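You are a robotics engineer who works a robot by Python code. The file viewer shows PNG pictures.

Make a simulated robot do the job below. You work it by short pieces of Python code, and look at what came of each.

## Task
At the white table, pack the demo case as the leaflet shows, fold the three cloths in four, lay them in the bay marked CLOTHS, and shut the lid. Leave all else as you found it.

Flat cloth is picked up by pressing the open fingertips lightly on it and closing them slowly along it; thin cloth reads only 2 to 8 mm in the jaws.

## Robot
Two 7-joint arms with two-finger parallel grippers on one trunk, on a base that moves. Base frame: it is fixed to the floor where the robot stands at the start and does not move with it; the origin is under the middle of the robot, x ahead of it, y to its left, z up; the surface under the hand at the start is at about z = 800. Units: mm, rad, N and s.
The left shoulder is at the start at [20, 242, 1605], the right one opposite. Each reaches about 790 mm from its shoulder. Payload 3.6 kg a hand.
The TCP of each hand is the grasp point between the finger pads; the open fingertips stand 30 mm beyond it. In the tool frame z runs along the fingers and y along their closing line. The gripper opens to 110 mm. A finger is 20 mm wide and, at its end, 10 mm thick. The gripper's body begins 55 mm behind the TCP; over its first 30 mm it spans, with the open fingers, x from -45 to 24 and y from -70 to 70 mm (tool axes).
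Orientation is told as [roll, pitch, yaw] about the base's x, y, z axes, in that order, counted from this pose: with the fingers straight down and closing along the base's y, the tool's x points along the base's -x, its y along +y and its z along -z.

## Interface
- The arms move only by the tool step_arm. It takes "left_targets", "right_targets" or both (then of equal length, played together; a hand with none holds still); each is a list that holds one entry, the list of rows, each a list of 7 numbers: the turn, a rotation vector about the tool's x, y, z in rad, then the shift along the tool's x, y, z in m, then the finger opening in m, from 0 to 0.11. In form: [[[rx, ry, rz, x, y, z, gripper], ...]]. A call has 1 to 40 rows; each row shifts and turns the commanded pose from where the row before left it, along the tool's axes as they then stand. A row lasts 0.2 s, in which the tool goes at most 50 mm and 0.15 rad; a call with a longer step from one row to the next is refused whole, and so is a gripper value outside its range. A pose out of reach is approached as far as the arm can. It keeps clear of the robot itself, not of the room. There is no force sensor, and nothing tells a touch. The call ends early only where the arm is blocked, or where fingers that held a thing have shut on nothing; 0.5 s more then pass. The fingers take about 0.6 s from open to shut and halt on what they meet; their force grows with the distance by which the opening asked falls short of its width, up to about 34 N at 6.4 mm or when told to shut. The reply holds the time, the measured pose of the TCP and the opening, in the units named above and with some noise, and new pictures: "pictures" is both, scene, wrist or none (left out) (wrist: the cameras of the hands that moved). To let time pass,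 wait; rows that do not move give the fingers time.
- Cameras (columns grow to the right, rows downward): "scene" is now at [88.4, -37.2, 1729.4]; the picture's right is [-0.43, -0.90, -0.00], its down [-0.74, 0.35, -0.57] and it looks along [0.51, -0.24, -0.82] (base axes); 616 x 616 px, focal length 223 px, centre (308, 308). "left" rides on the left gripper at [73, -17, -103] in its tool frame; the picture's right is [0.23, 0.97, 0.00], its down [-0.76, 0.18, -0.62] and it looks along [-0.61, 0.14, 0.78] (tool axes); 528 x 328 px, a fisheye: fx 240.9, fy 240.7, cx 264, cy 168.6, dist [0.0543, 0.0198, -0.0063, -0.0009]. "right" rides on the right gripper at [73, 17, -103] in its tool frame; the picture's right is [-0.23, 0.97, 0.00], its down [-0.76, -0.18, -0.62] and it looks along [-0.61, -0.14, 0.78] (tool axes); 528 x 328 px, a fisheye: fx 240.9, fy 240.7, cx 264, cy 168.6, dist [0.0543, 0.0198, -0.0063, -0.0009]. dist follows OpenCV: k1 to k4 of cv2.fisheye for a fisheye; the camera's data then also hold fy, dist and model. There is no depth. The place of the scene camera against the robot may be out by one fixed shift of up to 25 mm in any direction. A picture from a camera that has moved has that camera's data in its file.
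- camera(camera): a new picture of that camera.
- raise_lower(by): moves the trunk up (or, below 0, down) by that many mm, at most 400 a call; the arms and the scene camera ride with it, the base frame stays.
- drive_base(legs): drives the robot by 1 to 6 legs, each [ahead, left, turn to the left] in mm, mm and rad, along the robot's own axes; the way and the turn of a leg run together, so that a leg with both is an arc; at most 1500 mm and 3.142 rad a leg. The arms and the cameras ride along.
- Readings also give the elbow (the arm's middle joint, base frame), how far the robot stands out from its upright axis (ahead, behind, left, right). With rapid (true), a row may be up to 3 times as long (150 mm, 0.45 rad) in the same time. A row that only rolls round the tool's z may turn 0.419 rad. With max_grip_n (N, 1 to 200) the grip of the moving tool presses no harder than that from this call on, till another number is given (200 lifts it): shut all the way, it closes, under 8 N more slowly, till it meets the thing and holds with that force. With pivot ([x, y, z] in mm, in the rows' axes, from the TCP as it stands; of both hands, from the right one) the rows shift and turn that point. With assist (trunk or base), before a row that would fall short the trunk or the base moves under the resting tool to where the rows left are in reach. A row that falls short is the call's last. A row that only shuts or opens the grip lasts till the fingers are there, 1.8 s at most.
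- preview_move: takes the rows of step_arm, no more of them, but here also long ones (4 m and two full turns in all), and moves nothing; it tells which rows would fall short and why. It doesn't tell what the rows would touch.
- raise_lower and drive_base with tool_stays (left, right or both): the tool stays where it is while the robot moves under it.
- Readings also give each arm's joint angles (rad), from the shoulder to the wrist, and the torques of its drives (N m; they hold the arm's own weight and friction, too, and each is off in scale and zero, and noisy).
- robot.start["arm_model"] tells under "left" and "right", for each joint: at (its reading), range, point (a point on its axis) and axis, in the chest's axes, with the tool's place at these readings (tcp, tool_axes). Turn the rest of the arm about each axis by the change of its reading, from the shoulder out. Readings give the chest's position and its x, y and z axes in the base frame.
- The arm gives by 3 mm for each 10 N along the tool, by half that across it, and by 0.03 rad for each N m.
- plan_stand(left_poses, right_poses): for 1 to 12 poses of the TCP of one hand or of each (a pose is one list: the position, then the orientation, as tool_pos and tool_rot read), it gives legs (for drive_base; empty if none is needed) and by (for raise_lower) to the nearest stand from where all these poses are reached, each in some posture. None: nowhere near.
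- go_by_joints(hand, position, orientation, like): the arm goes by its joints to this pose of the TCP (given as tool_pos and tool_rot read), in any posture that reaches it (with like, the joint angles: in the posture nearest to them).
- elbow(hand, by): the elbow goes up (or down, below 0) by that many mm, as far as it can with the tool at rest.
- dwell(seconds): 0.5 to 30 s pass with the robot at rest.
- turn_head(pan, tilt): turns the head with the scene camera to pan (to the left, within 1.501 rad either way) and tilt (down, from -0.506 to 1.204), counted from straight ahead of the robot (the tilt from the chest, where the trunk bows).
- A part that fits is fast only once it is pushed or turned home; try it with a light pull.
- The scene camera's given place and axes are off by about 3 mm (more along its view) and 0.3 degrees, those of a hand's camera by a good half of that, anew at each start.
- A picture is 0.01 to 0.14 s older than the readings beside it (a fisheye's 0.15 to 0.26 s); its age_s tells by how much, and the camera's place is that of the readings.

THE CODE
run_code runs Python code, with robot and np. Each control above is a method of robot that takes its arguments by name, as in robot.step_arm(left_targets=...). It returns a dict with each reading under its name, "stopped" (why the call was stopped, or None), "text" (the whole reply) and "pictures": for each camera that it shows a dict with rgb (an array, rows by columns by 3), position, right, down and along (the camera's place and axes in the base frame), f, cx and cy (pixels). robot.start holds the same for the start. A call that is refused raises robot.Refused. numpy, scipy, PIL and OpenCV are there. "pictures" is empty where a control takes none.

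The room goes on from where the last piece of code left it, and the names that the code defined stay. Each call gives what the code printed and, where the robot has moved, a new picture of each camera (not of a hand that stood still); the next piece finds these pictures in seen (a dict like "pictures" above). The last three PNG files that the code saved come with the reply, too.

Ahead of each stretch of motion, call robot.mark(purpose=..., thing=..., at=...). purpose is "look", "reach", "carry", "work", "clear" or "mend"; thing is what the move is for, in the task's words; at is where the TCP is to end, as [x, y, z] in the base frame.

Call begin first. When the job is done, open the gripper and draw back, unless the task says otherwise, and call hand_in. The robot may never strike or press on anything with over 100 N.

Request:
begin()

```text
The code runs in /workdir/runs/start0.
time_s: 0.0
left_tool_pos: [347.5, -22.9, 1170.1]
left_tool_rot: [0.009, -0.002, 0.003]
left_opening: 109.9
left_joint angles: [0.361, -0.122, -0.791, 1.456, 0.981, -2.257, 1.637]
left_joint torques: [12.04, -6.5, 1.23, 6.8, 0.08, -0.16, -0.03]
left_elbow: [148.1, 183.0, 1325.1]
right_tool_pos: [283.2, -390.7, 1204.2]
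right_tool_rot: [0.007, 0.003, -0.005]
right_opening: 109.9
right_joint angles: [-0.188, 0.958, -0.141, 2.019, 1.484, -1.876, 1.045]
right_joint torques: [5.42, 12.52, 4.07, 2.48, -0.07, 0.04, 0.0]
right_elbow: [14.1, -495.0, 1420.0]
trunk travel left (down, up): [-718.0, 45.0]
robot x, y, heading: [-1.7, -4.1, 0.007]
stands out: [400.0, 270.0, 300.0, 570.0]
chest position: [0.6, -0.3, 1604.9]
chest axes: [[1.0, 0.0, -0.0009], [0.0, 1.0, 0.0002], [0.0009, -0.0002, 1.0]]
head pan, tilt: [-0.443, 0.965]
at 0 s; pictures: scene, right, left
```

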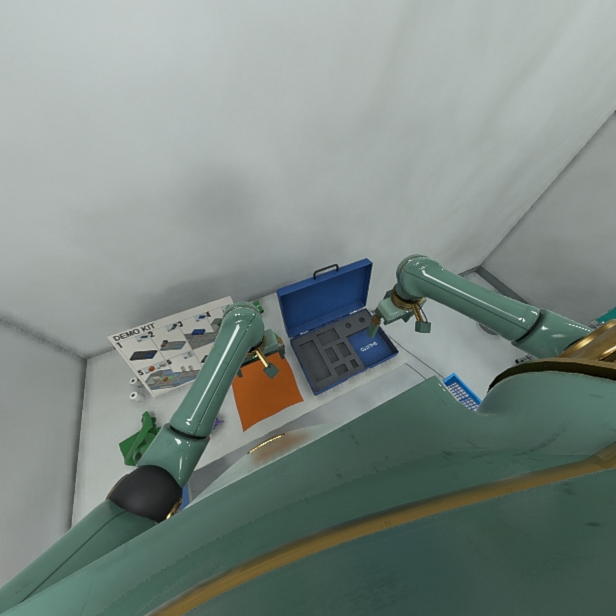

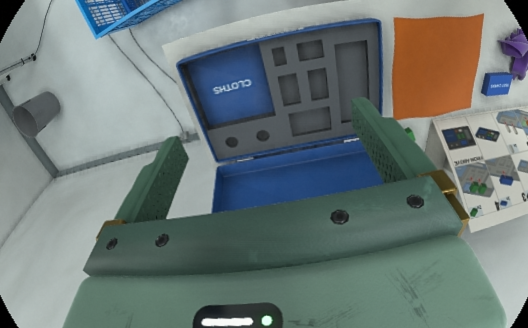

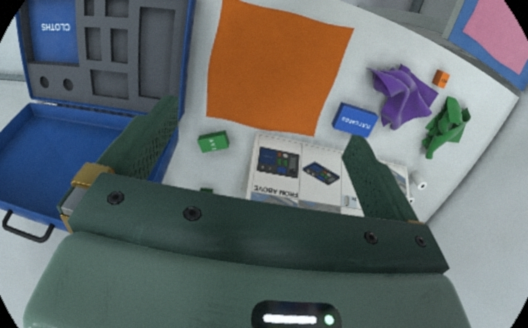

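```python
import numpy as np, cv2, json
from PIL import Image
S=robot.start
print(S.keys())
for k,v in S['pictures'].items():
    print(k,{a:(b if a!='rgb' else b.shape) for a,b in v.items()})
def save(img,name,crop=None,sc=3):
    if crop: img=img[crop[1]:crop[3],crop[0]:crop[2]]
    im=cv2.resize(img,None,fx=sc,fy=sc,interpolation=cv2.INTER_CUBIC)
    Image.fromarray(im).save(name)
P=S['pictures']
save(P['scene']['rgb'],'a.png',(70,240,430,540),4)
save(P['left']['rgb'],'b.png',None,3)
save(P['right']['rgb'],'c.png',None,3)
print(S['arm_model'])
```

```text
dict_keys(['stopped', 'text', 'time_s', 'left_tool_pos', 'left_tool_rot', 'left_opening', 'left_joint angles', 'left_joint torques', 'left_elbow', 'right_tool_pos', 'right_tool_rot', 'right_opening', 'right_joint angles', 'right_joint torques', 'right_elbow', 'trunk travel left (down, up)', 'robot x, y, heading', 'stands out', 'chest position', 'chest axes', 'head pan, tilt', 'pictures', 'arm_model'])
scene {'position': array([  88.4,  -37.2, 1729.4]), 'right': array([-4.286e-01, -9.035e-01, -1.000e-04]), 'down': array([-0.7432,  0.3526, -0.5687]), 'along': array([ 0.5139, -0.2437, -0.8225]), 'f': 223.0, 'cx': 308.0, 'cy': 308.0, 'age_s': 0.111, 'rgb': (616, 616, 3)}
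right {'position': array([ 211. , -374.9, 1307.7]), 'right': array([0.2335, 0.9723, 0.0066]), 'down': array([ 0.7616, -0.1871,  0.6204]), 'along': array([ 0.6045, -0.1399, -0.7842]), 'f': 240.9, 'cx': 264.0, 'cy': 168.6, 'fy': 240.7, 'dist': array([ 0.0543,  0.0198, -0.0063, -0.0009]), 'model': 'fisheye', 'age_s': 0.193, 'rgb': (328, 528, 3)}
left {'position': array([ 273.7,  -40.5, 1272.8]), 'right': array([-0.229 ,  0.9734,  0.0076]), 'down': array([0.7594, 0.1738, 0.627 ]), 'along': array([ 0.609 ,  0.1494, -0.7789]), 'f': 240.9, 'cx': 264.0, 'cy': 168.6, 'fy': 240.7, 'dist': array([ 0.0543,  0.0198, -0.0063, -0.0009]), 'model': 'fisheye', 'age_s': 0.208, 'rgb': (328, 528, 3)}
{'left': {'at': [0.36111, -0.12235, -0.79116, 1.45595, 0.98122, -2.25741, 1.63712], 'range': [[-1.15192, 2.96706], [-0.40143, 2.56563], [-2.56563, 2.56563], [0.03491, 2.51327], [-2.86234, 2.86234], [-2.86234, 2.86234], [-3.00197, 3.00197]], 'point': [[19.6, 174.0, 0.2], [19.6, 242.1, 0.2], [52.5, 230.6, -86.7], [147.4, 183.3, -279.8], [216.5, 116.2, -287.4], [346.4, -23.8, -244.1], [346.5, -23.4, -299.1]], 'axis': [[0.0, -1.0, 0.0002], [0.9354, 0.0001, 0.3535], [-0.3509, 0.1223, 0.9284], [-0.6956, -0.6978, -0.171], [-0.663, 0.7151, -0.2213], [-0.8656, 0.051, 0.4981], [-0.0029, -0.0081, 1.0]], 'slides': [False, False, False, False, False, False, False], 'tcp': [346.9, -22.3, -434.1], 'tool_axes': [[-1.0, -0.0028, -0.003], [-0.0028, 1.0, 0.0081], [0.0029, 0.0081, -1.0]]}, 'right': {'at': [-0.18832, 0.95784, -0.14085, 2.01987, 1.48423, -1.8771, 1.04632], 'range': [[-1.15192, 2.96706], [-0.40143, 2.56563], [-2.56563, 2.56563], [0.03491, 2.51327], [-2.86234, 2.86234], [-2.86234, 2.86234], [-3.00197, 3.00197]], 'point': [[19.6, -173.3, 0.3], [19.6, -241.4, 0.3], [9.5, -317.9, -52.6], [13.8, -494.2, -184.7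], [106.3, -475.3, -205.4], [283.2, -391.5, -209.9], [283.1, -391.1, -264.9]], 'axis': [[0.0, -1.0, 0.0002], [-0.9824, 0.0, 0.1869], [-0.1075, -0.818, -0.565], [0.2892, -0.5695, 0.7695], [0.9036, 0.4279, -0.0229], [0.7463, -0.4342, -0.5044], [-0.0018, 0.0067, -1.0]], 'slides': [False, False, False, False, False, False, False], 'tcp': [282.9, -390.2, -399.9], 'tool_axes': [[-1.0, 0.0052, 0.0019], [0.0052, 1.0, 0.0066], [-0.0018, 0.0067, -1.0]]}}
at 0 s; pictures: a.png, b.png, c.png
```

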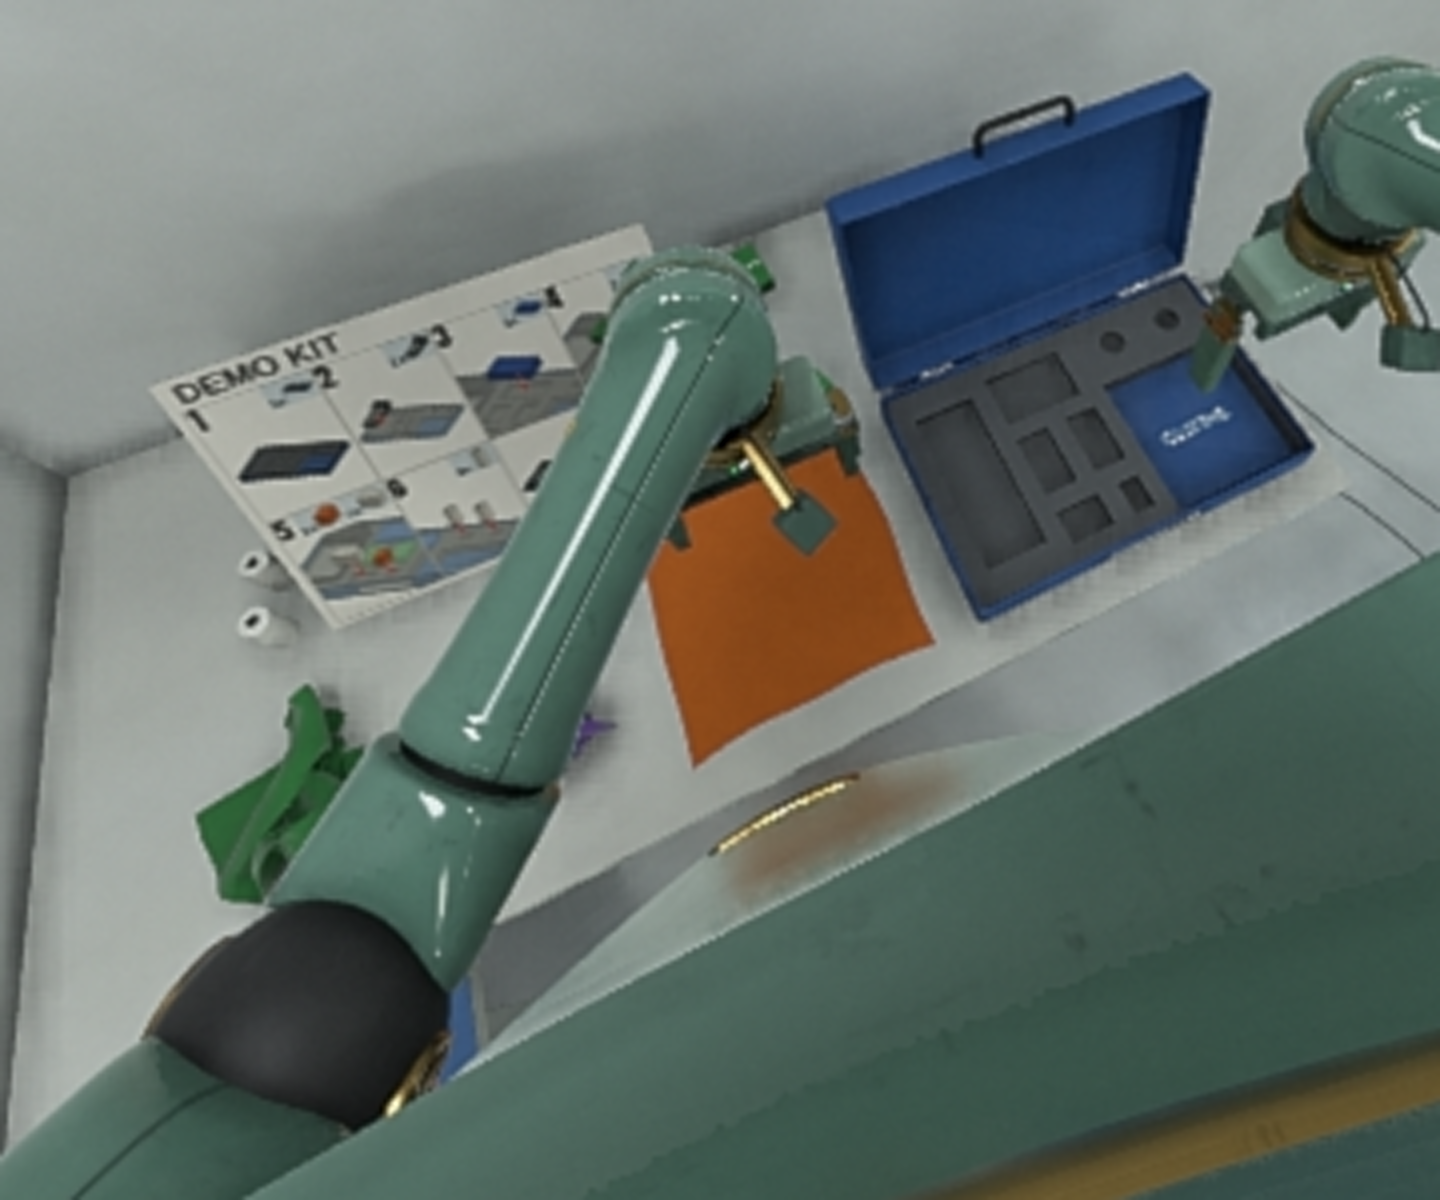

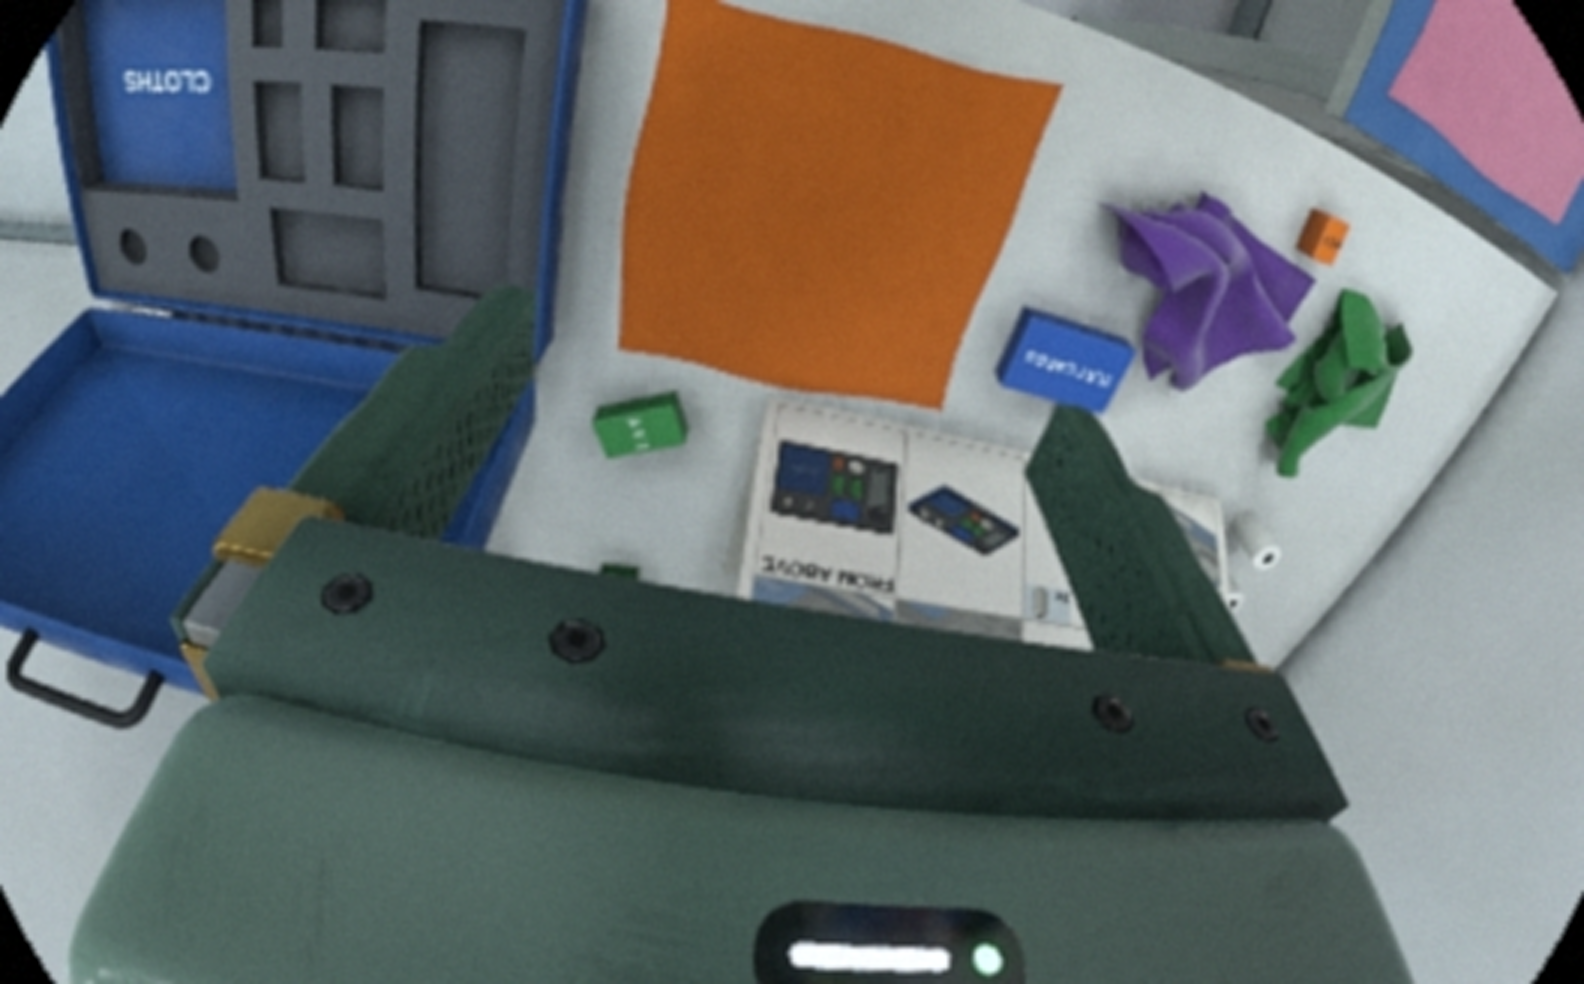

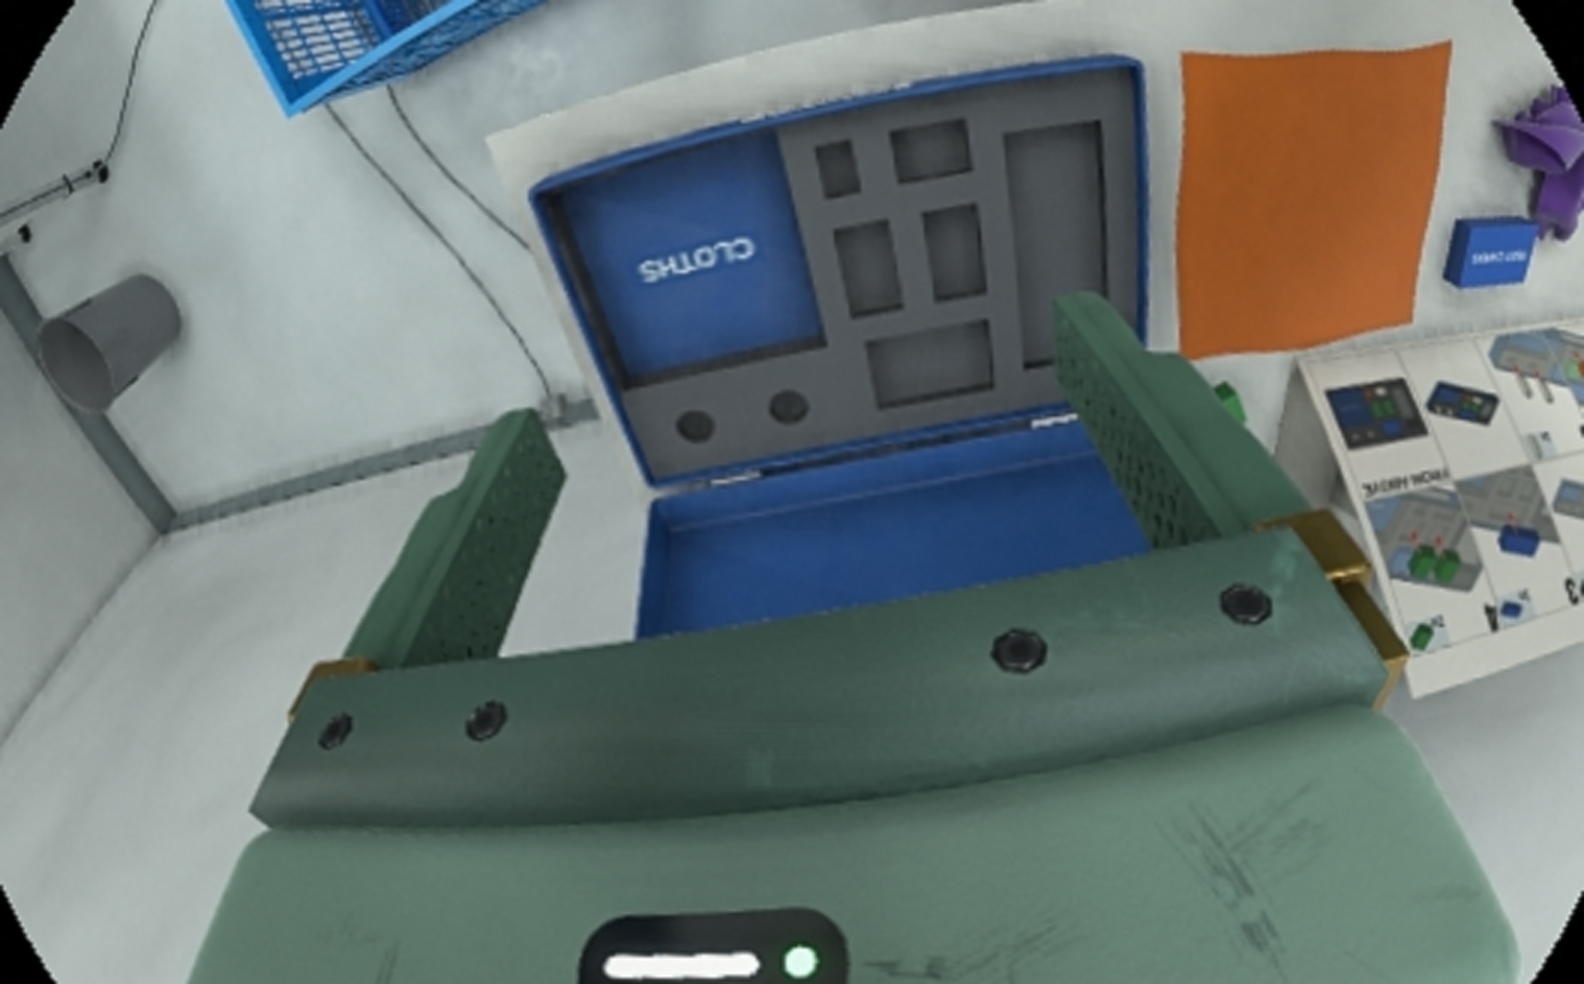

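```python
from scipy.spatial.transform import Rotation as Rot
def proj(p,X):
    X=np.asarray(X,float); d=X-p['position']
    x=d@p['right']; y=d@p['down']; z=d@p['along']
    if p.get('model')=='fisheye':
        r=np.hypot(x,y); th=np.arctan2(r,z); k=p['dist']
        td=th*(1+k[0]*th**2+k[1]*th**4+k[2]*th**6+k[3]*th**8)
        s=td/np.maximum(r,1e-9)
        u=p['f']*x*s+p['cx']; v=p['fy']*y*s+p['cy']
        bad=th>1.35
    else:
        u=p['f']*x/z+p['cx']; v=p['f']*y/z+p['cy']; bad=z<=1
    u=np.where(bad,-1e4,u); v=np.where(bad,-1e4,v)
    return np.stack([u,v],-1)
def ray(p,uv):
    u,v=uv
    if p.get('model')=='fisheye':
        a=(u-p['cx'])/p['f']; b=(v-p['cy'])/p['fy']; td=np.hypot(a,b); k=p['dist']; th=td
        for i in range(30):
            th=td/(1+k[0]*th**2+k[1]*th**4+k[2]*th**6+k[3]*th**8)
        s=np.sin(th)/max(td,1e-9); d=a*s*p['right']+b*s*p['down']+np.cos(th)*p['along']
    else:
        d=(u-p['cx'])/p['f']*p['right']+(v-p['cy'])/p['f']*p['down']+p['along']
    return d/np.linalg.norm(d)
def onz(p,uv,z):
    d=ray(p,uv); return p['position']+d*(z-p['position'][2])/d[2]
def tri(obs):
    A=np.zeros((3,3));b=np.zeros(3)
    for p,uv in obs:
        d=ray(p,uv);M=np.eye(3)-np.outer(d,d);A+=M;b+=M@p['position']
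    X=np.linalg.solve(A,b)
    return X.round(1),[np.round(np.linalg.norm(np.cross(X-p['position'],ray(p,uv))),1) for p,uv in obs]
def ortho(p,z,xr,yr,res=1.0,grid=50,name=None):
    # image: up=+x, left=+y
    xs=np.arange(xr[1],xr[0],-res); ys=np.arange(yr[1],yr[0],-res)
    X,Y=np.meshgrid(xs,ys,indexing='ij')
    uv=proj(p,np.stack([X,Y,np.full_like(X,z)],-1)).astype(np.float32)
    im=cv2.remap(p['rgb'],uv[...,0],uv[...,1],cv2.INTER_CUBIC)
    if grid:
        ov=im.copy()
        for x in np.arange(np.ceil(xr[0]/grid)*grid,xr[1],grid):
            r=int(round((xr[1]-x)/res)); cv2.line(ov,(0,r),(im.shape[1],r),(255,255,0),1)
        for y in np.arange(np.ceil(yr[0]/grid)*grid,yr[1],grid):
            c=int(round((yr[1]-y)/res)); cv2.line(ov,(c,0),(c,im.shape[0]),(255,255,0),1)
        im=cv2.addWeighted(ov,0.35,im,0.65,0)
        for x in np.arange(np.ceil(xr[0]/grid)*grid,xr[1],grid):
            r=int(round((xr[1]-x)/res)); cv2.putText(im,str(int(x)),(2,r-2),0,0.45,(255,0,0),1)
        for y in np.arange(np.ceil(yr[0]/grid)*grid,yr[1],grid):
            c=int(round((yr[1]-y)/res)); cv2.putText(im,str(int(y)),(c+2,12),0,0.45,(255,0,0),1)
    if name: Image.fromarray(im).save(name)
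    return im
P0=S['pictures']
ortho(P0['scene'],800,(50,800),(-700,900),1.0,name='a.png')
ortho(P0['left'],800,(50,800),(-700,900),1.0,name='b.png')
ortho(P0['right'],800,(50,800),(-700,900),1.0,name='c.png')
# table height from cloth corners
print(tri([(P0['left'],(1062/3,86/3)),(P0['right'],(1451/3,42/3)),(P0['scene'],(70+695/4,240+768/4))]))
print(tri([(P0['left'],(620/3,348/3)),(P0['right'],(1181/3,359/3))]))
print(tri([(P0['left'],(943/3,408/3)),(P0['right'],(1413/3,320/3))]))
print(tri([(P0['right'],(1183/3,53/3)),(P0['scene'],(70+934/4,240+642/4))]))
```

```text
(array([274.7, 137.3, 800. ]), [np.float64(0.8), np.float64(3.4), np.float64(3.4)])
(array([ 531.1, -107.3,  793.2]), [np.float64(0.3), np.float64(0.3)])
(array([526.9, 142.9, 796.4]), [np.float64(1.7), np.float64(1.7)])
(array([ 279.8, -107.3,  791.2]), [np.float64(1.5), np.float64(1.5)])
at 0 s; pictures: a.png, b.png, c.png
```

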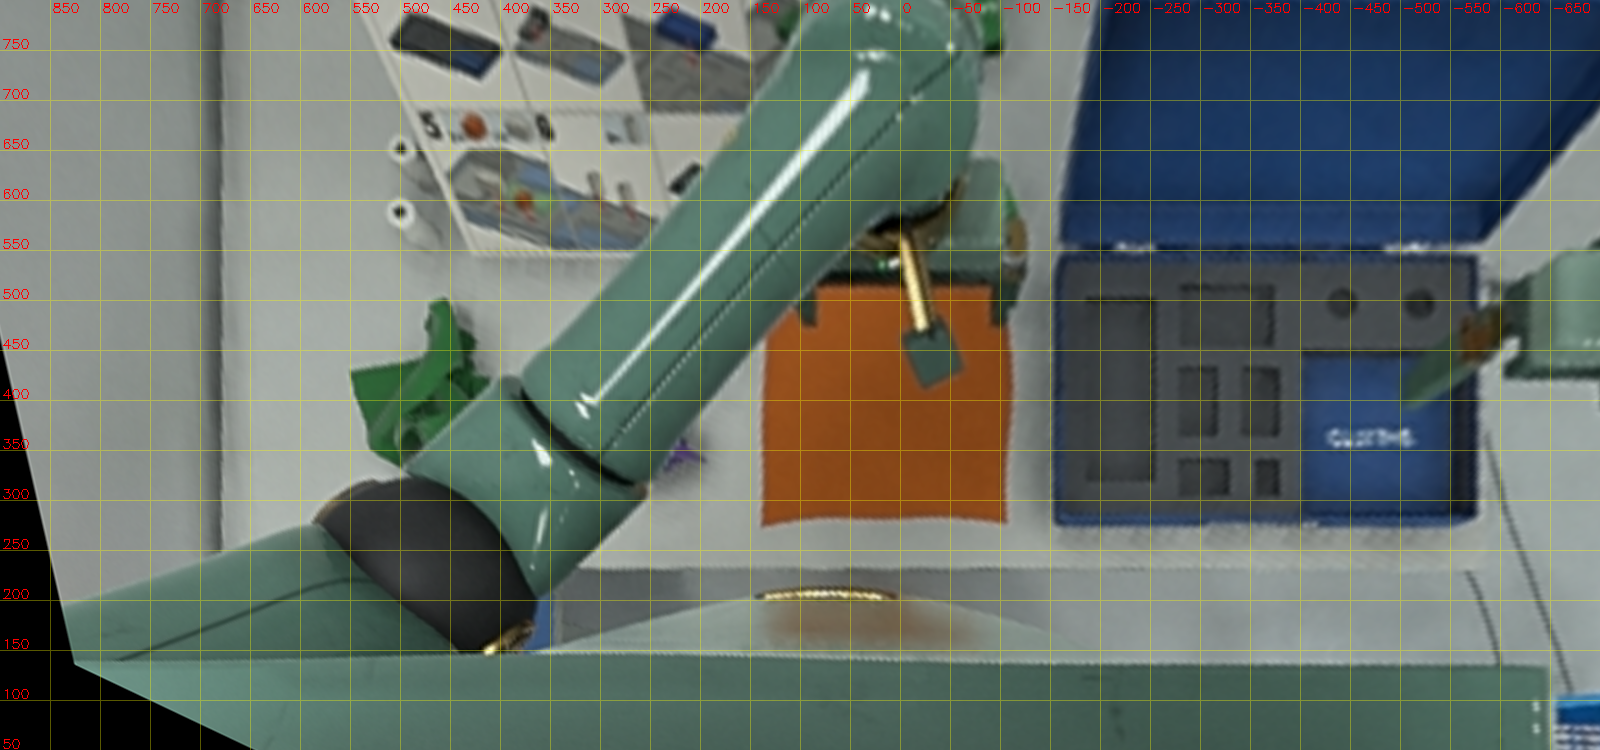

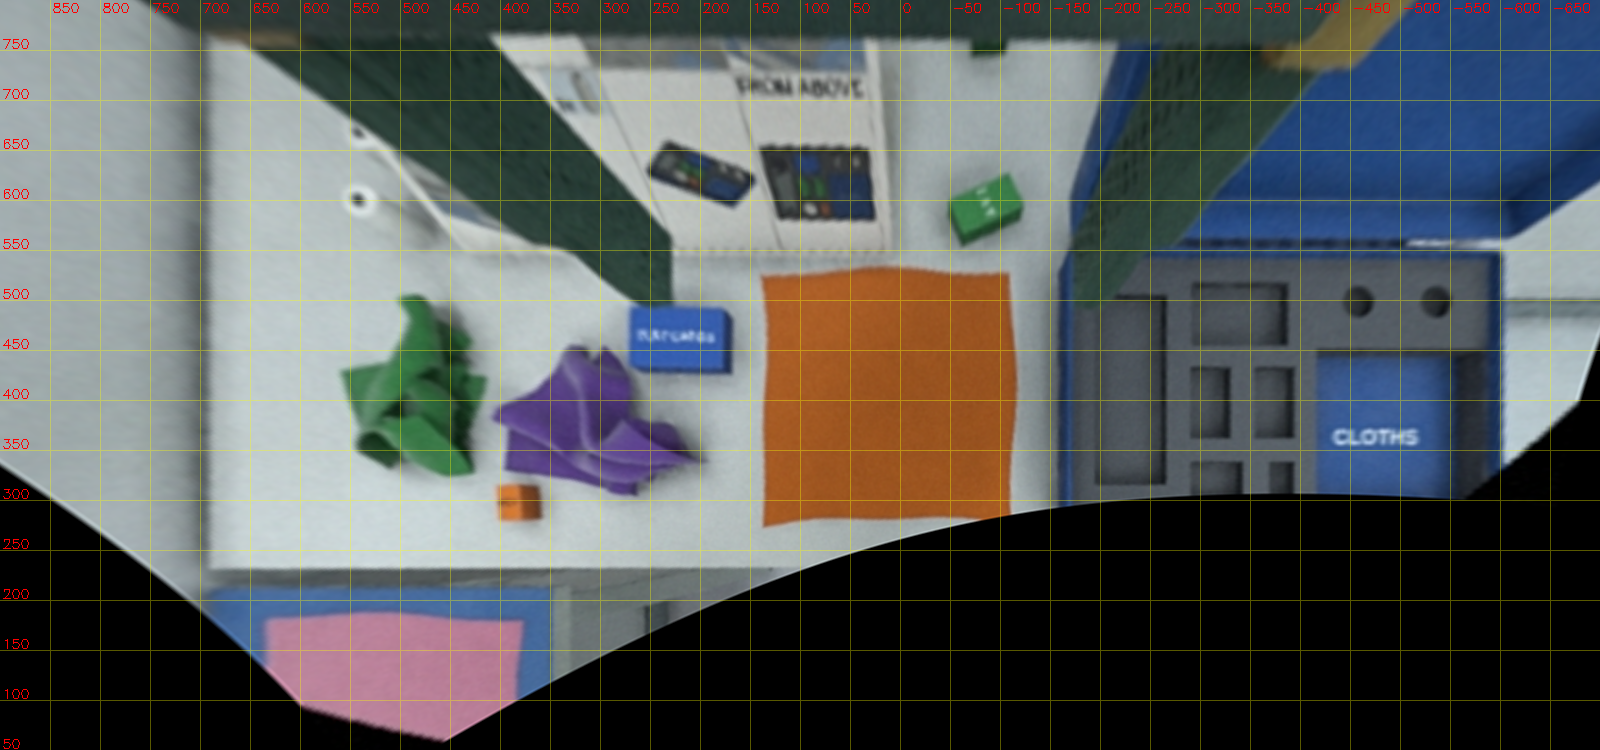

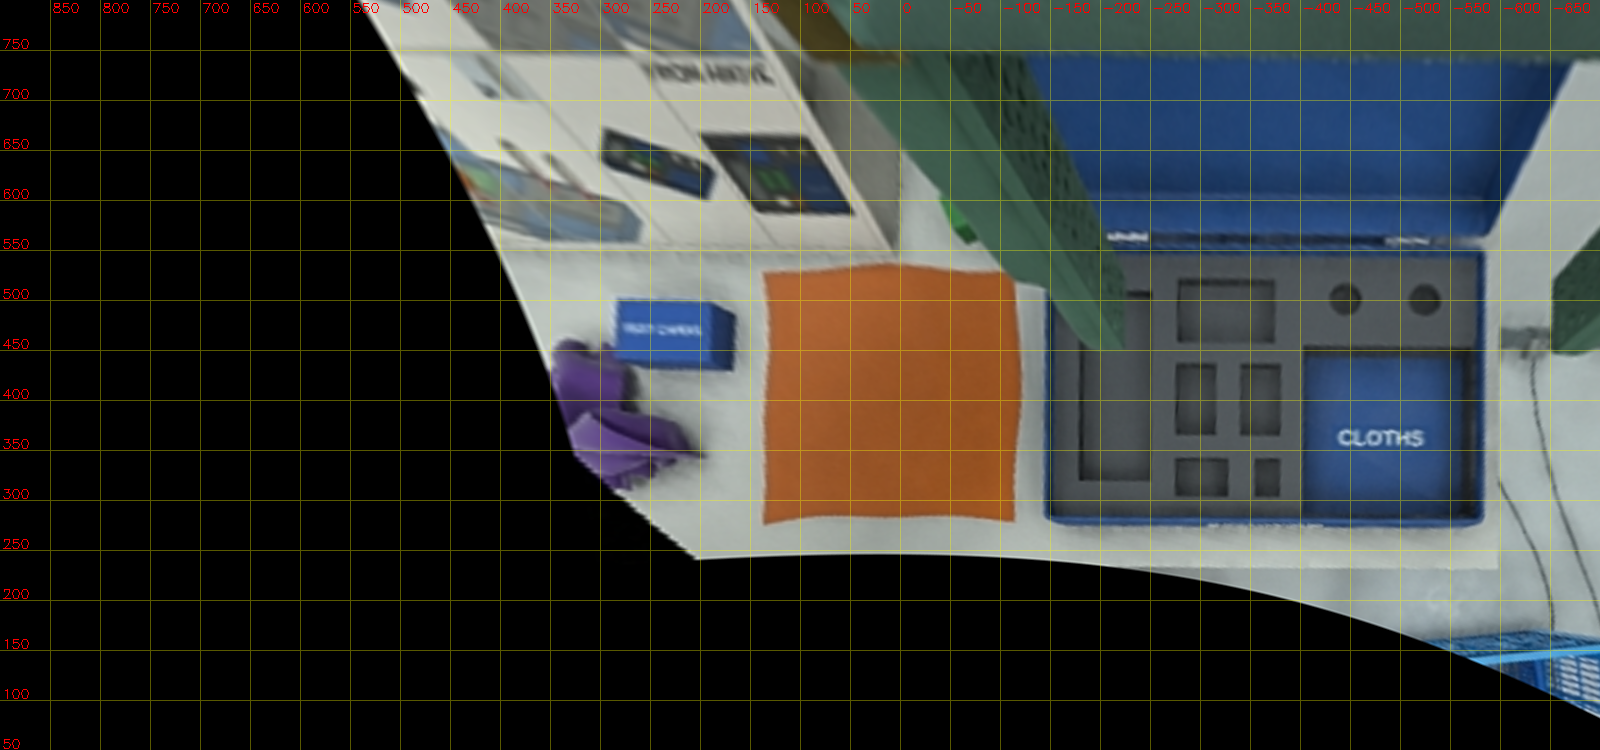

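```python
robot.mark(purpose="look",thing="leaflet and the parts on the table",at=[347,-23,1170])
r=robot.turn_head(pan=0.35,tilt=0.85)
print(r['text'])
p=r['pictures']['scene']
save(p['rgb'],'a.png',None,2)
ortho(p,800,(50,900),(-700,900),1.0,name='b.png')
```

```text
time_s: 1.5
left_tool_pos: [347.5, -22.9, 1170.1]
left_tool_rot: [0.009, -0.002, 0.003]
left_opening: 109.9
left_joint angles: [0.361, -0.122, -0.791, 1.456, 0.981, -2.257, 1.637]
left_joint torques: [11.66, -6.66, 0.87, 7.03, 0.06, -0.1, -0.07]
left_elbow: [148.1, 183.0, 1325.1]
right_tool_pos: [283.2, -390.8, 1204.2]
right_tool_rot: [0.007, 0.003, -0.005]
right_opening: 109.9
right_joint angles: [-0.188, 0.958, -0.141, 2.019, 1.484, -1.876, 1.047]
right_joint torques: [5.7, 12.45, 4.12, 2.77, -0.06, -0.02, -0.02]
right_elbow: [14.1, -495.0, 1420.0]
trunk travel left (down, up): [-718.0, 45.0]
robot x, y, heading: [-1.7, -4.1, 0.007]
stands out: [400.0, 270.0, 300.0, 570.0]
chest position: [0.6, -0.4, 1604.9]
chest axes: [[1.0, 0.0, -0.0009], [0.0, 1.0, 0.0002], [0.0009, -0.0002, 1.0]]
head pan, tilt: [0.351, 0.852]
at 2 s; pictures: scene, a.png, b.png
```

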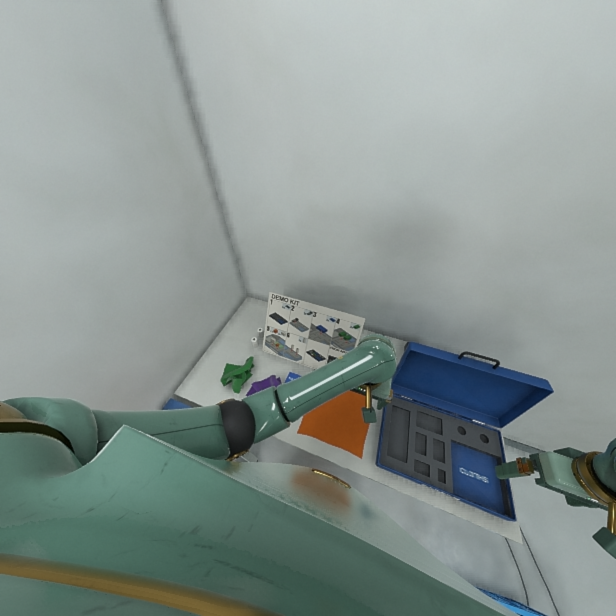

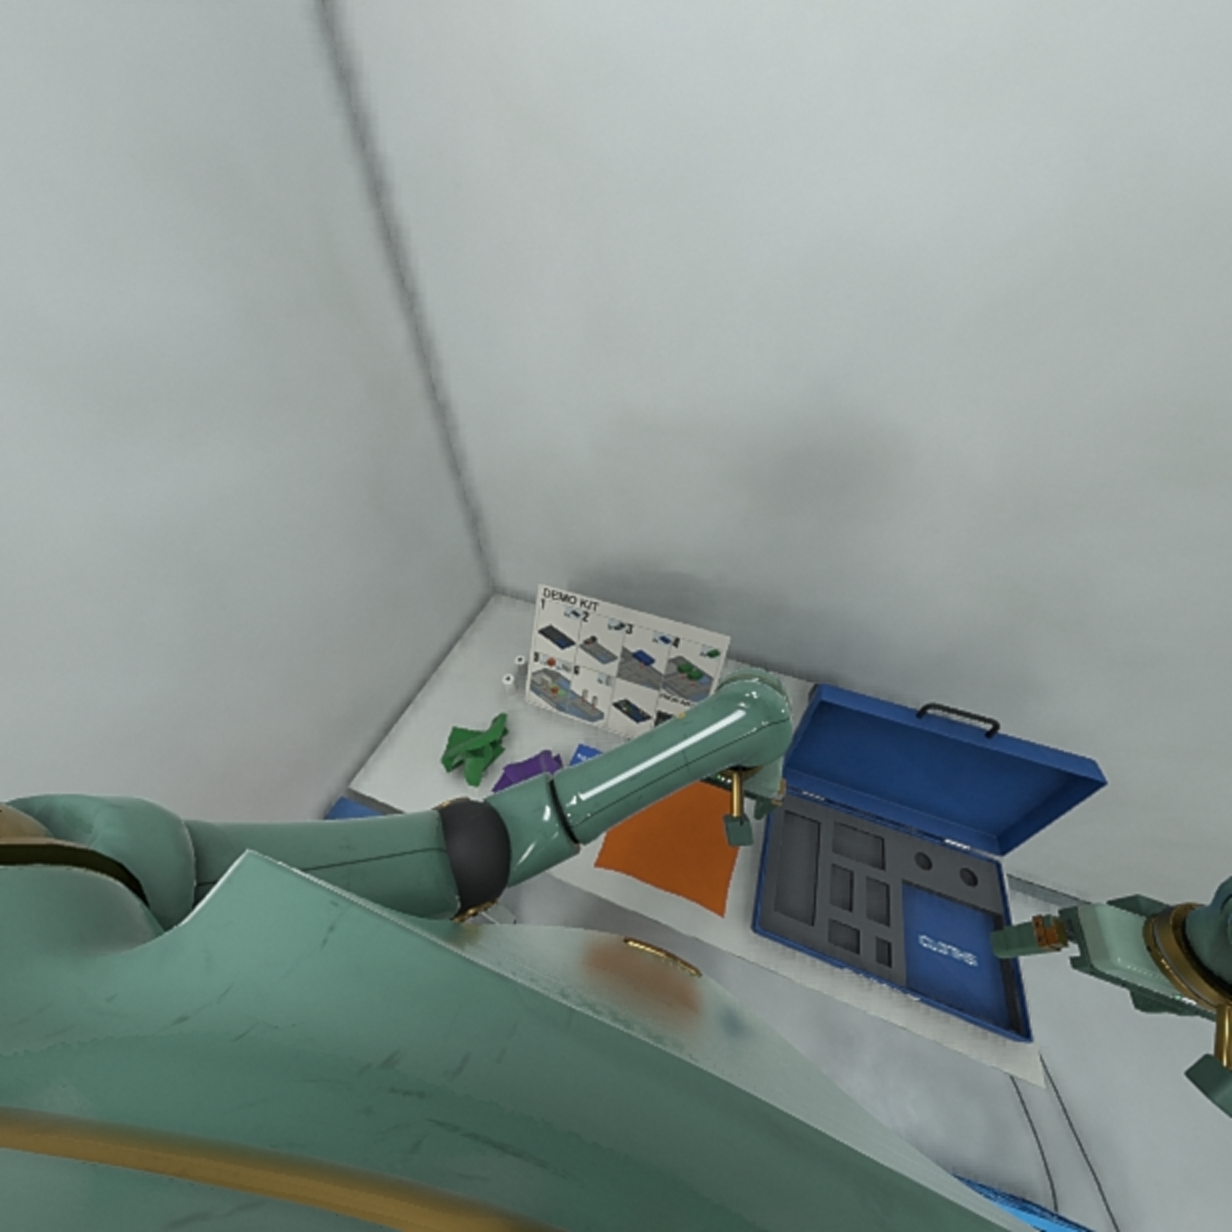

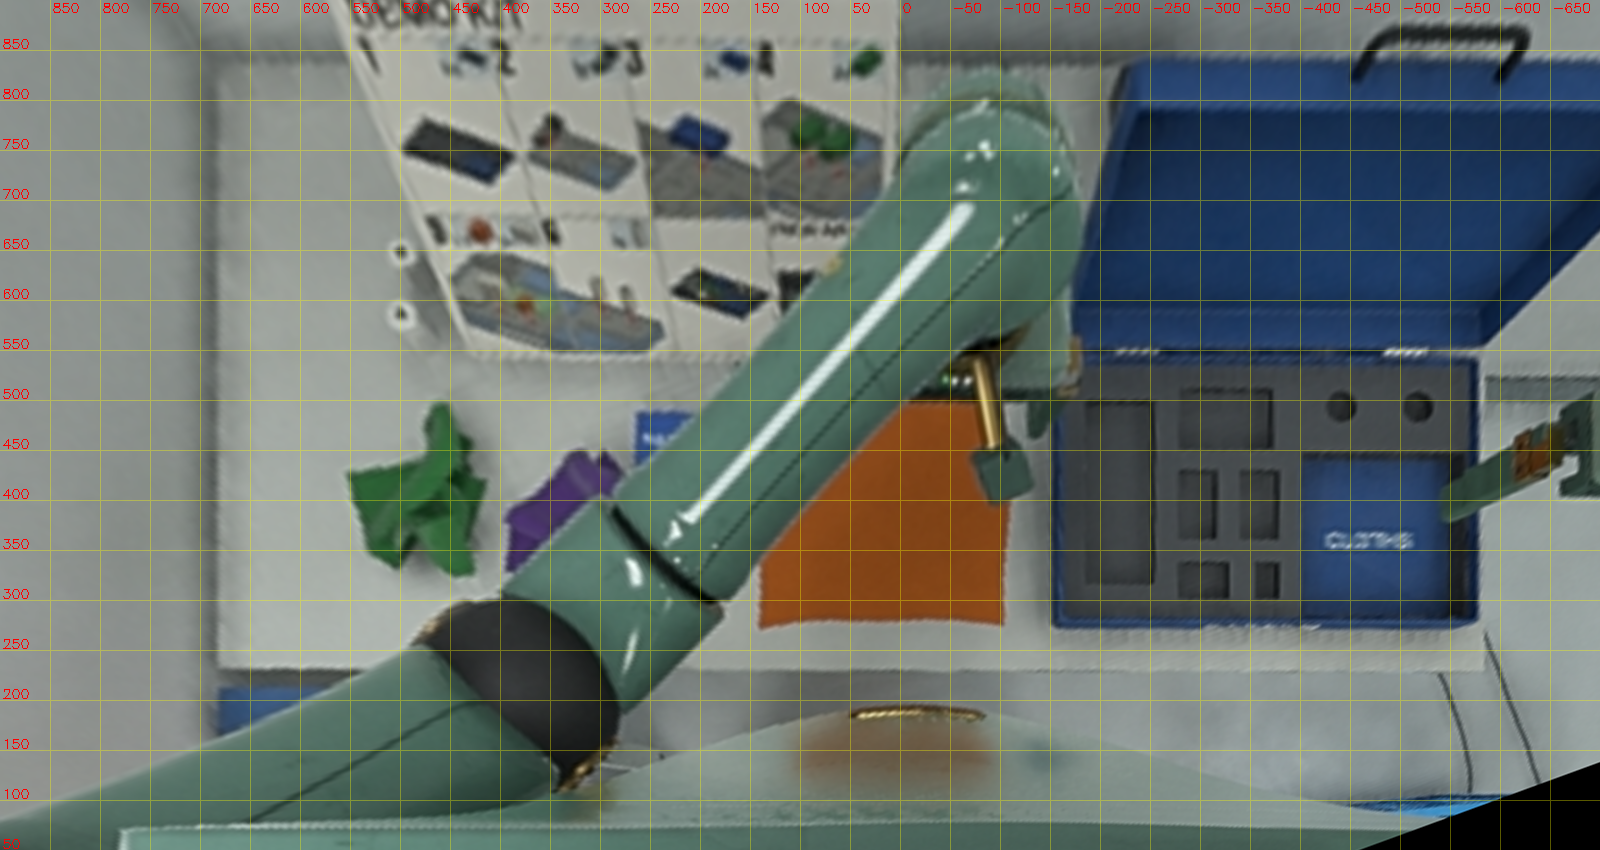

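```python
P1=p
R0=np.diag([-1.,1,-1])
def RPY(r,p_,y): return Rot.from_euler('xyz',[r,p_,y]).as_matrix()@R0
def toRPY(R): return Rot.from_matrix(R@R0.T).as_euler('xyz')
print(tri([(P0['scene'],(70+643/4,240+224/4)),(P0['right'],(1412/3,698/3)),(P1,(731/2,637/2))]))
print(tri([(P0['left'],(775/3,403/3)),(P0['right'],(1298/3,358/3))]))
print('lid',tri([(P0['scene'],(70+1072/4,240+120/4)),(P1,(990/2,735/2))]))
print('case FL',tri([(P0['scene'],(70+980/4,240+612/4)),(P0['right'],(1140/3,60/3))]))
print('case BR',tri([(P0['left'],(93/3,295/3)),(P0['right'],(653/3,488/3))]))
for pts in ([[400,0,830,0,0,0]],[[600,480,850,0,0,0],[400,0,830,0,0,0]]):
    print(robot.plan_stand(left_poses=pts))
print(robot.plan_stand(left_poses=[[280,137,830,0,0,0],[530,137,830,0,0,0],[600,480,850,0,0,0]],right_poses=[[280,-107,830,0,0,0],[530,-107,830,0,0,0],[480,-500,850,0,0,0]]))
help(robot.step_arm)
```

```text
(array([ 689.4,    4.3, 1058.8]), [np.float64(4.8), np.float64(9.2), np.float64(4.6)])
(array([552.5,  15.6, 792.5]), [np.float64(0.7), np.float64(0.7)])
lid (array([ 621.2, -426.1, 1065.4]), [np.float64(0.5), np.float64(0.5)])
case FL (array([ 277.8, -156.8,  826.1]), [np.float64(0.7), np.float64(0.7)])
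case BR (array([ 536. , -570.3,  824.5]), [np.float64(0.8), np.float64(0.8)])
{'stopped': None, 'text': 'legs: []\nby: -400.0', 'legs': [], 'by': -400.0, 'pictures': {}}
{'stopped': None, 'text': 'legs: [[75.0, 75.0, 0.0]]\nby: -500.0', 'legs': [[75.0, 75.0, 0.0]], 'by': -500.0, 'pictures': {}}
{'stopped': None, 'text': 'legs: None\nby: None', 'legs': None, 'by': None, 'pictures': {}}
Help on function call in module __main__:

call(**given)
at 2 s; pictures: scene
```

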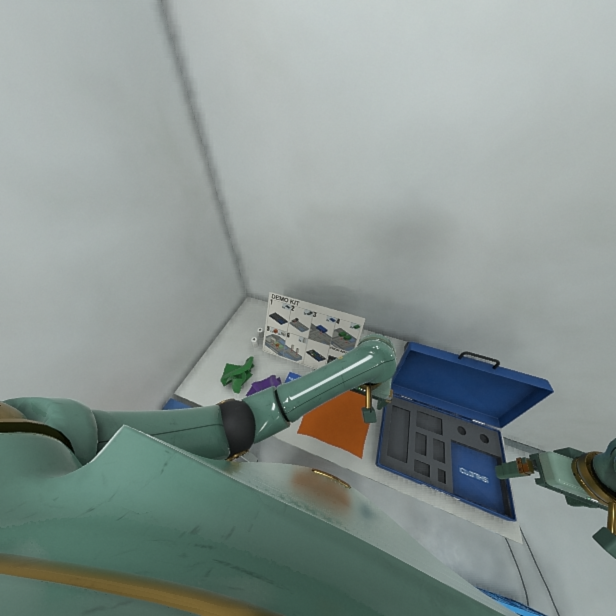

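```python
from scipy.spatial.transform import Slerp
ST={'r':r}
CMD={}
def setcmd(h,r=None):
    r=r or ST['r']
    CMD[h]=[np.array(r[h+'_tool_pos'],float),RPY(*r[h+'_tool_rot']),min(0.11,r[h+'_opening']/1000)]
def brief(r):
    for h in ('left','right'):
        print(h,np.round(r[h+'_tool_pos'],1),np.round(r[h+'_tool_rot'],3),'op',r[h+'_opening'],'q',np.round(r[h+'_joint angles'],2),'el',np.round(r[h+'_elbow']))
    print('stopped:',r['stopped'],'t',r['time_s'])
AM=S['arm_model']
def FK(h,q,chest=None):
    m=AM[h]; T=np.eye(4); pts=[]
    for i in range(7):
        a=np.array(m['axis'][i]);a/=np.linalg.norm(a);pt=np.array(m['point'][i])
        pts.append(T[:3,:3]@pt+T[:3,3])
        Rj=Rot.from_rotvec(a*(q[i]-m['at'][i])).as_matrix()
        Tj=np.eye(4);Tj[:3,:3]=Rj;Tj[:3,3]=pt-Rj@pt;T=T@Tj
    pos=T[:3,:3]@np.array(m['tcp'])+T[:3,3]; R=T[:3,:3]@np.array(m['tool_axes']).T
    if chest is None: chest=(np.array(ST['r']['chest position']),np.array(ST['r']['chest axes']).T)
    return chest[0]+chest[1]@pos, chest[1]@R, [chest[0]+chest[1]@x for x in pts]
robot.mark(purpose="look",thing="leaflet",at=[347,-23,1000])
r=robot.raise_lower(by=-180); ST['r']=r; print(r['text'])
r=robot.raise_lower(by=-220,tool_stays='both'); ST['r']=r; print(r['text'])
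print(FK('left',r['left_joint angles'])[:2])
```

```text
time_s: 4.3
left_tool_pos: [347.5, -23.0, 991.2]
left_tool_rot: [0.009, -0.002, 0.003]
left_opening: 109.9
left_joint angles: [0.36, -0.124, -0.791, 1.48, 0.981, -2.278, 1.651]
left_joint torques: [12.09, -6.23, 0.67, 6.7, -0.02, -0.01, -0.06]
left_elbow: [148.9, 183.0, 1143.0]
right_tool_pos: [283.4, -390.7, 1025.1]
right_tool_rot: [0.005, 0.002, -0.005]
right_opening: 109.9
right_joint angles: [0.075, 1.281, -0.611, 2.04, 1.471, -1.477, 1.089]
right_joint torques: [5.82, 13.44, 4.43, 1.4, -0.16, 0.02, -0.1]
right_elbow: [55.9, -536.3, 1321.0]
trunk travel left (down, up): [-538.0, 225.0]
robot x, y, heading: [-1.7, -4.1, 0.007]
stands out: [400.0, 270.0, 300.0, 610.0]
chest position: [6.5, -0.2, 1424.8]
chest axes: [[0.9998, 0.0, -0.0173], [0.0, 1.0, 0.0001], [0.0173, -0.0001, 0.9998]]
head pan, tilt: [0.351, 0.852]
time_s: 4.7
left_tool_pos: [347.7, -22.9, 990.8]
left_tool_rot: [0.009, -0.002, 0.003]
left_opening: 109.9
left_joint angles: [0.36, -0.122, -0.791, 1.48, 0.981, -2.276, 1.649]
left_joint torques: [11.24, -5.93, 0.93, 6.96, 0.05, -0.1, -0.03]
left_elbow: [148.9, 183.0, 1141.8]
left hand out of reach, approached as far as the arm can: row 1
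right_tool_pos: [283.4, -390.7, 1024.6]
right_tool_rot: [0.007, 0.004, -0.006]
right_opening: 109.9
right_joint angles: [0.073, 1.279, -0.611, 2.04, 1.471, -1.477, 1.089]
right_joint torques: [6.0, 13.25, 4.26, 1.5, -0.09, -0.01, -0.01]
right_elbow: [55.9, -536.3, 1321.0]
trunk travel left (down, up): [-538.0, 225.0]
robot x, y, heading: [-1.7, -4.1, 0.007]
stands out: [400.0, 270.0, 300.0, 610.0]
chest position: [6.7, -0.3, 1424.8]
chest axes: [[0.9998, 0.0, -0.0175], [0.0, 1.0, 0.0002], [0.0175, -0.0002, 0.9998]]
head pan, tilt: [0.351, 0.852]
(array([347.56396419, -22.57831295, 991.07281191]), array([[-0.99995697, -0.0017707 ,  0.00236553],
       [-0.00177191,  1.00000312,  0.00800358],
       [-0.00245706,  0.00800719, -0.99995535]]))
at 5 s; pictures: scene, right, left
```

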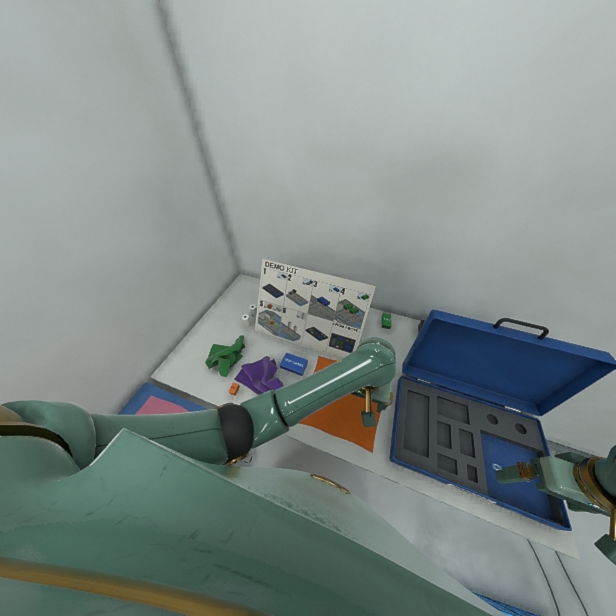

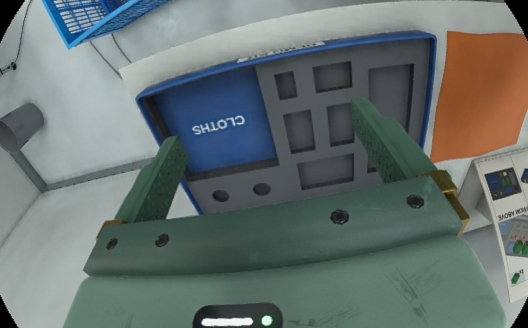

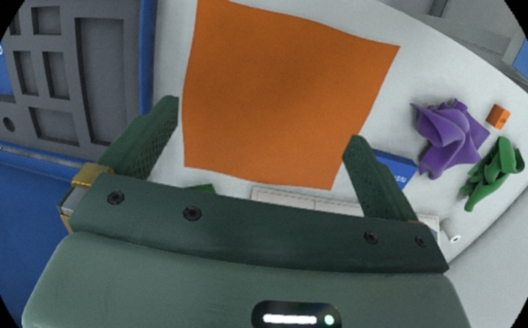

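```python
P2=dict(seen)
def avg(cam,n=6):
    ps=[robot.camera(camera=cam)['pictures'][cam] for i in range(n)]
    p=dict(ps[-1]); p['rgb']=np.clip(np.mean([q['rgb'].astype(float) for q in ps],0)+0.5,0,255).astype(np.uint8); return p
def plane(p,O,U,V,w,h,res=0.5,name=None):
    a=np.arange(0,w,res);b=np.arange(0,h,res);B,A=np.meshgrid(b,a,indexing='ij')
    X=np.array(O)+A[...,None]*np.array(U)+B[...,None]*np.array(V)
    uv=proj(p,X).astype(np.float32)
    im=cv2.remap(p['rgb'],uv[...,0],uv[...,1],cv2.INTER_CUBIC)
    if name: Image.fromarray(im).save(name)
    return im
def leaf(p,name,res=0.33):
    return plane(p,[689+5,445,1059+9],[0,-1,0],[-0.469,0,-0.883],450,320,res,name)
p=avg('scene'); P2['scene']=p
save(p['rgb'],'a.png',(140,230,616,560),3)
leaf(p,'b.png')
ortho(p,800,(150,900),(-700,750),1.0,name='c.png')
```

```text
at 5 s; pictures: a.png, b.png, c.png
```

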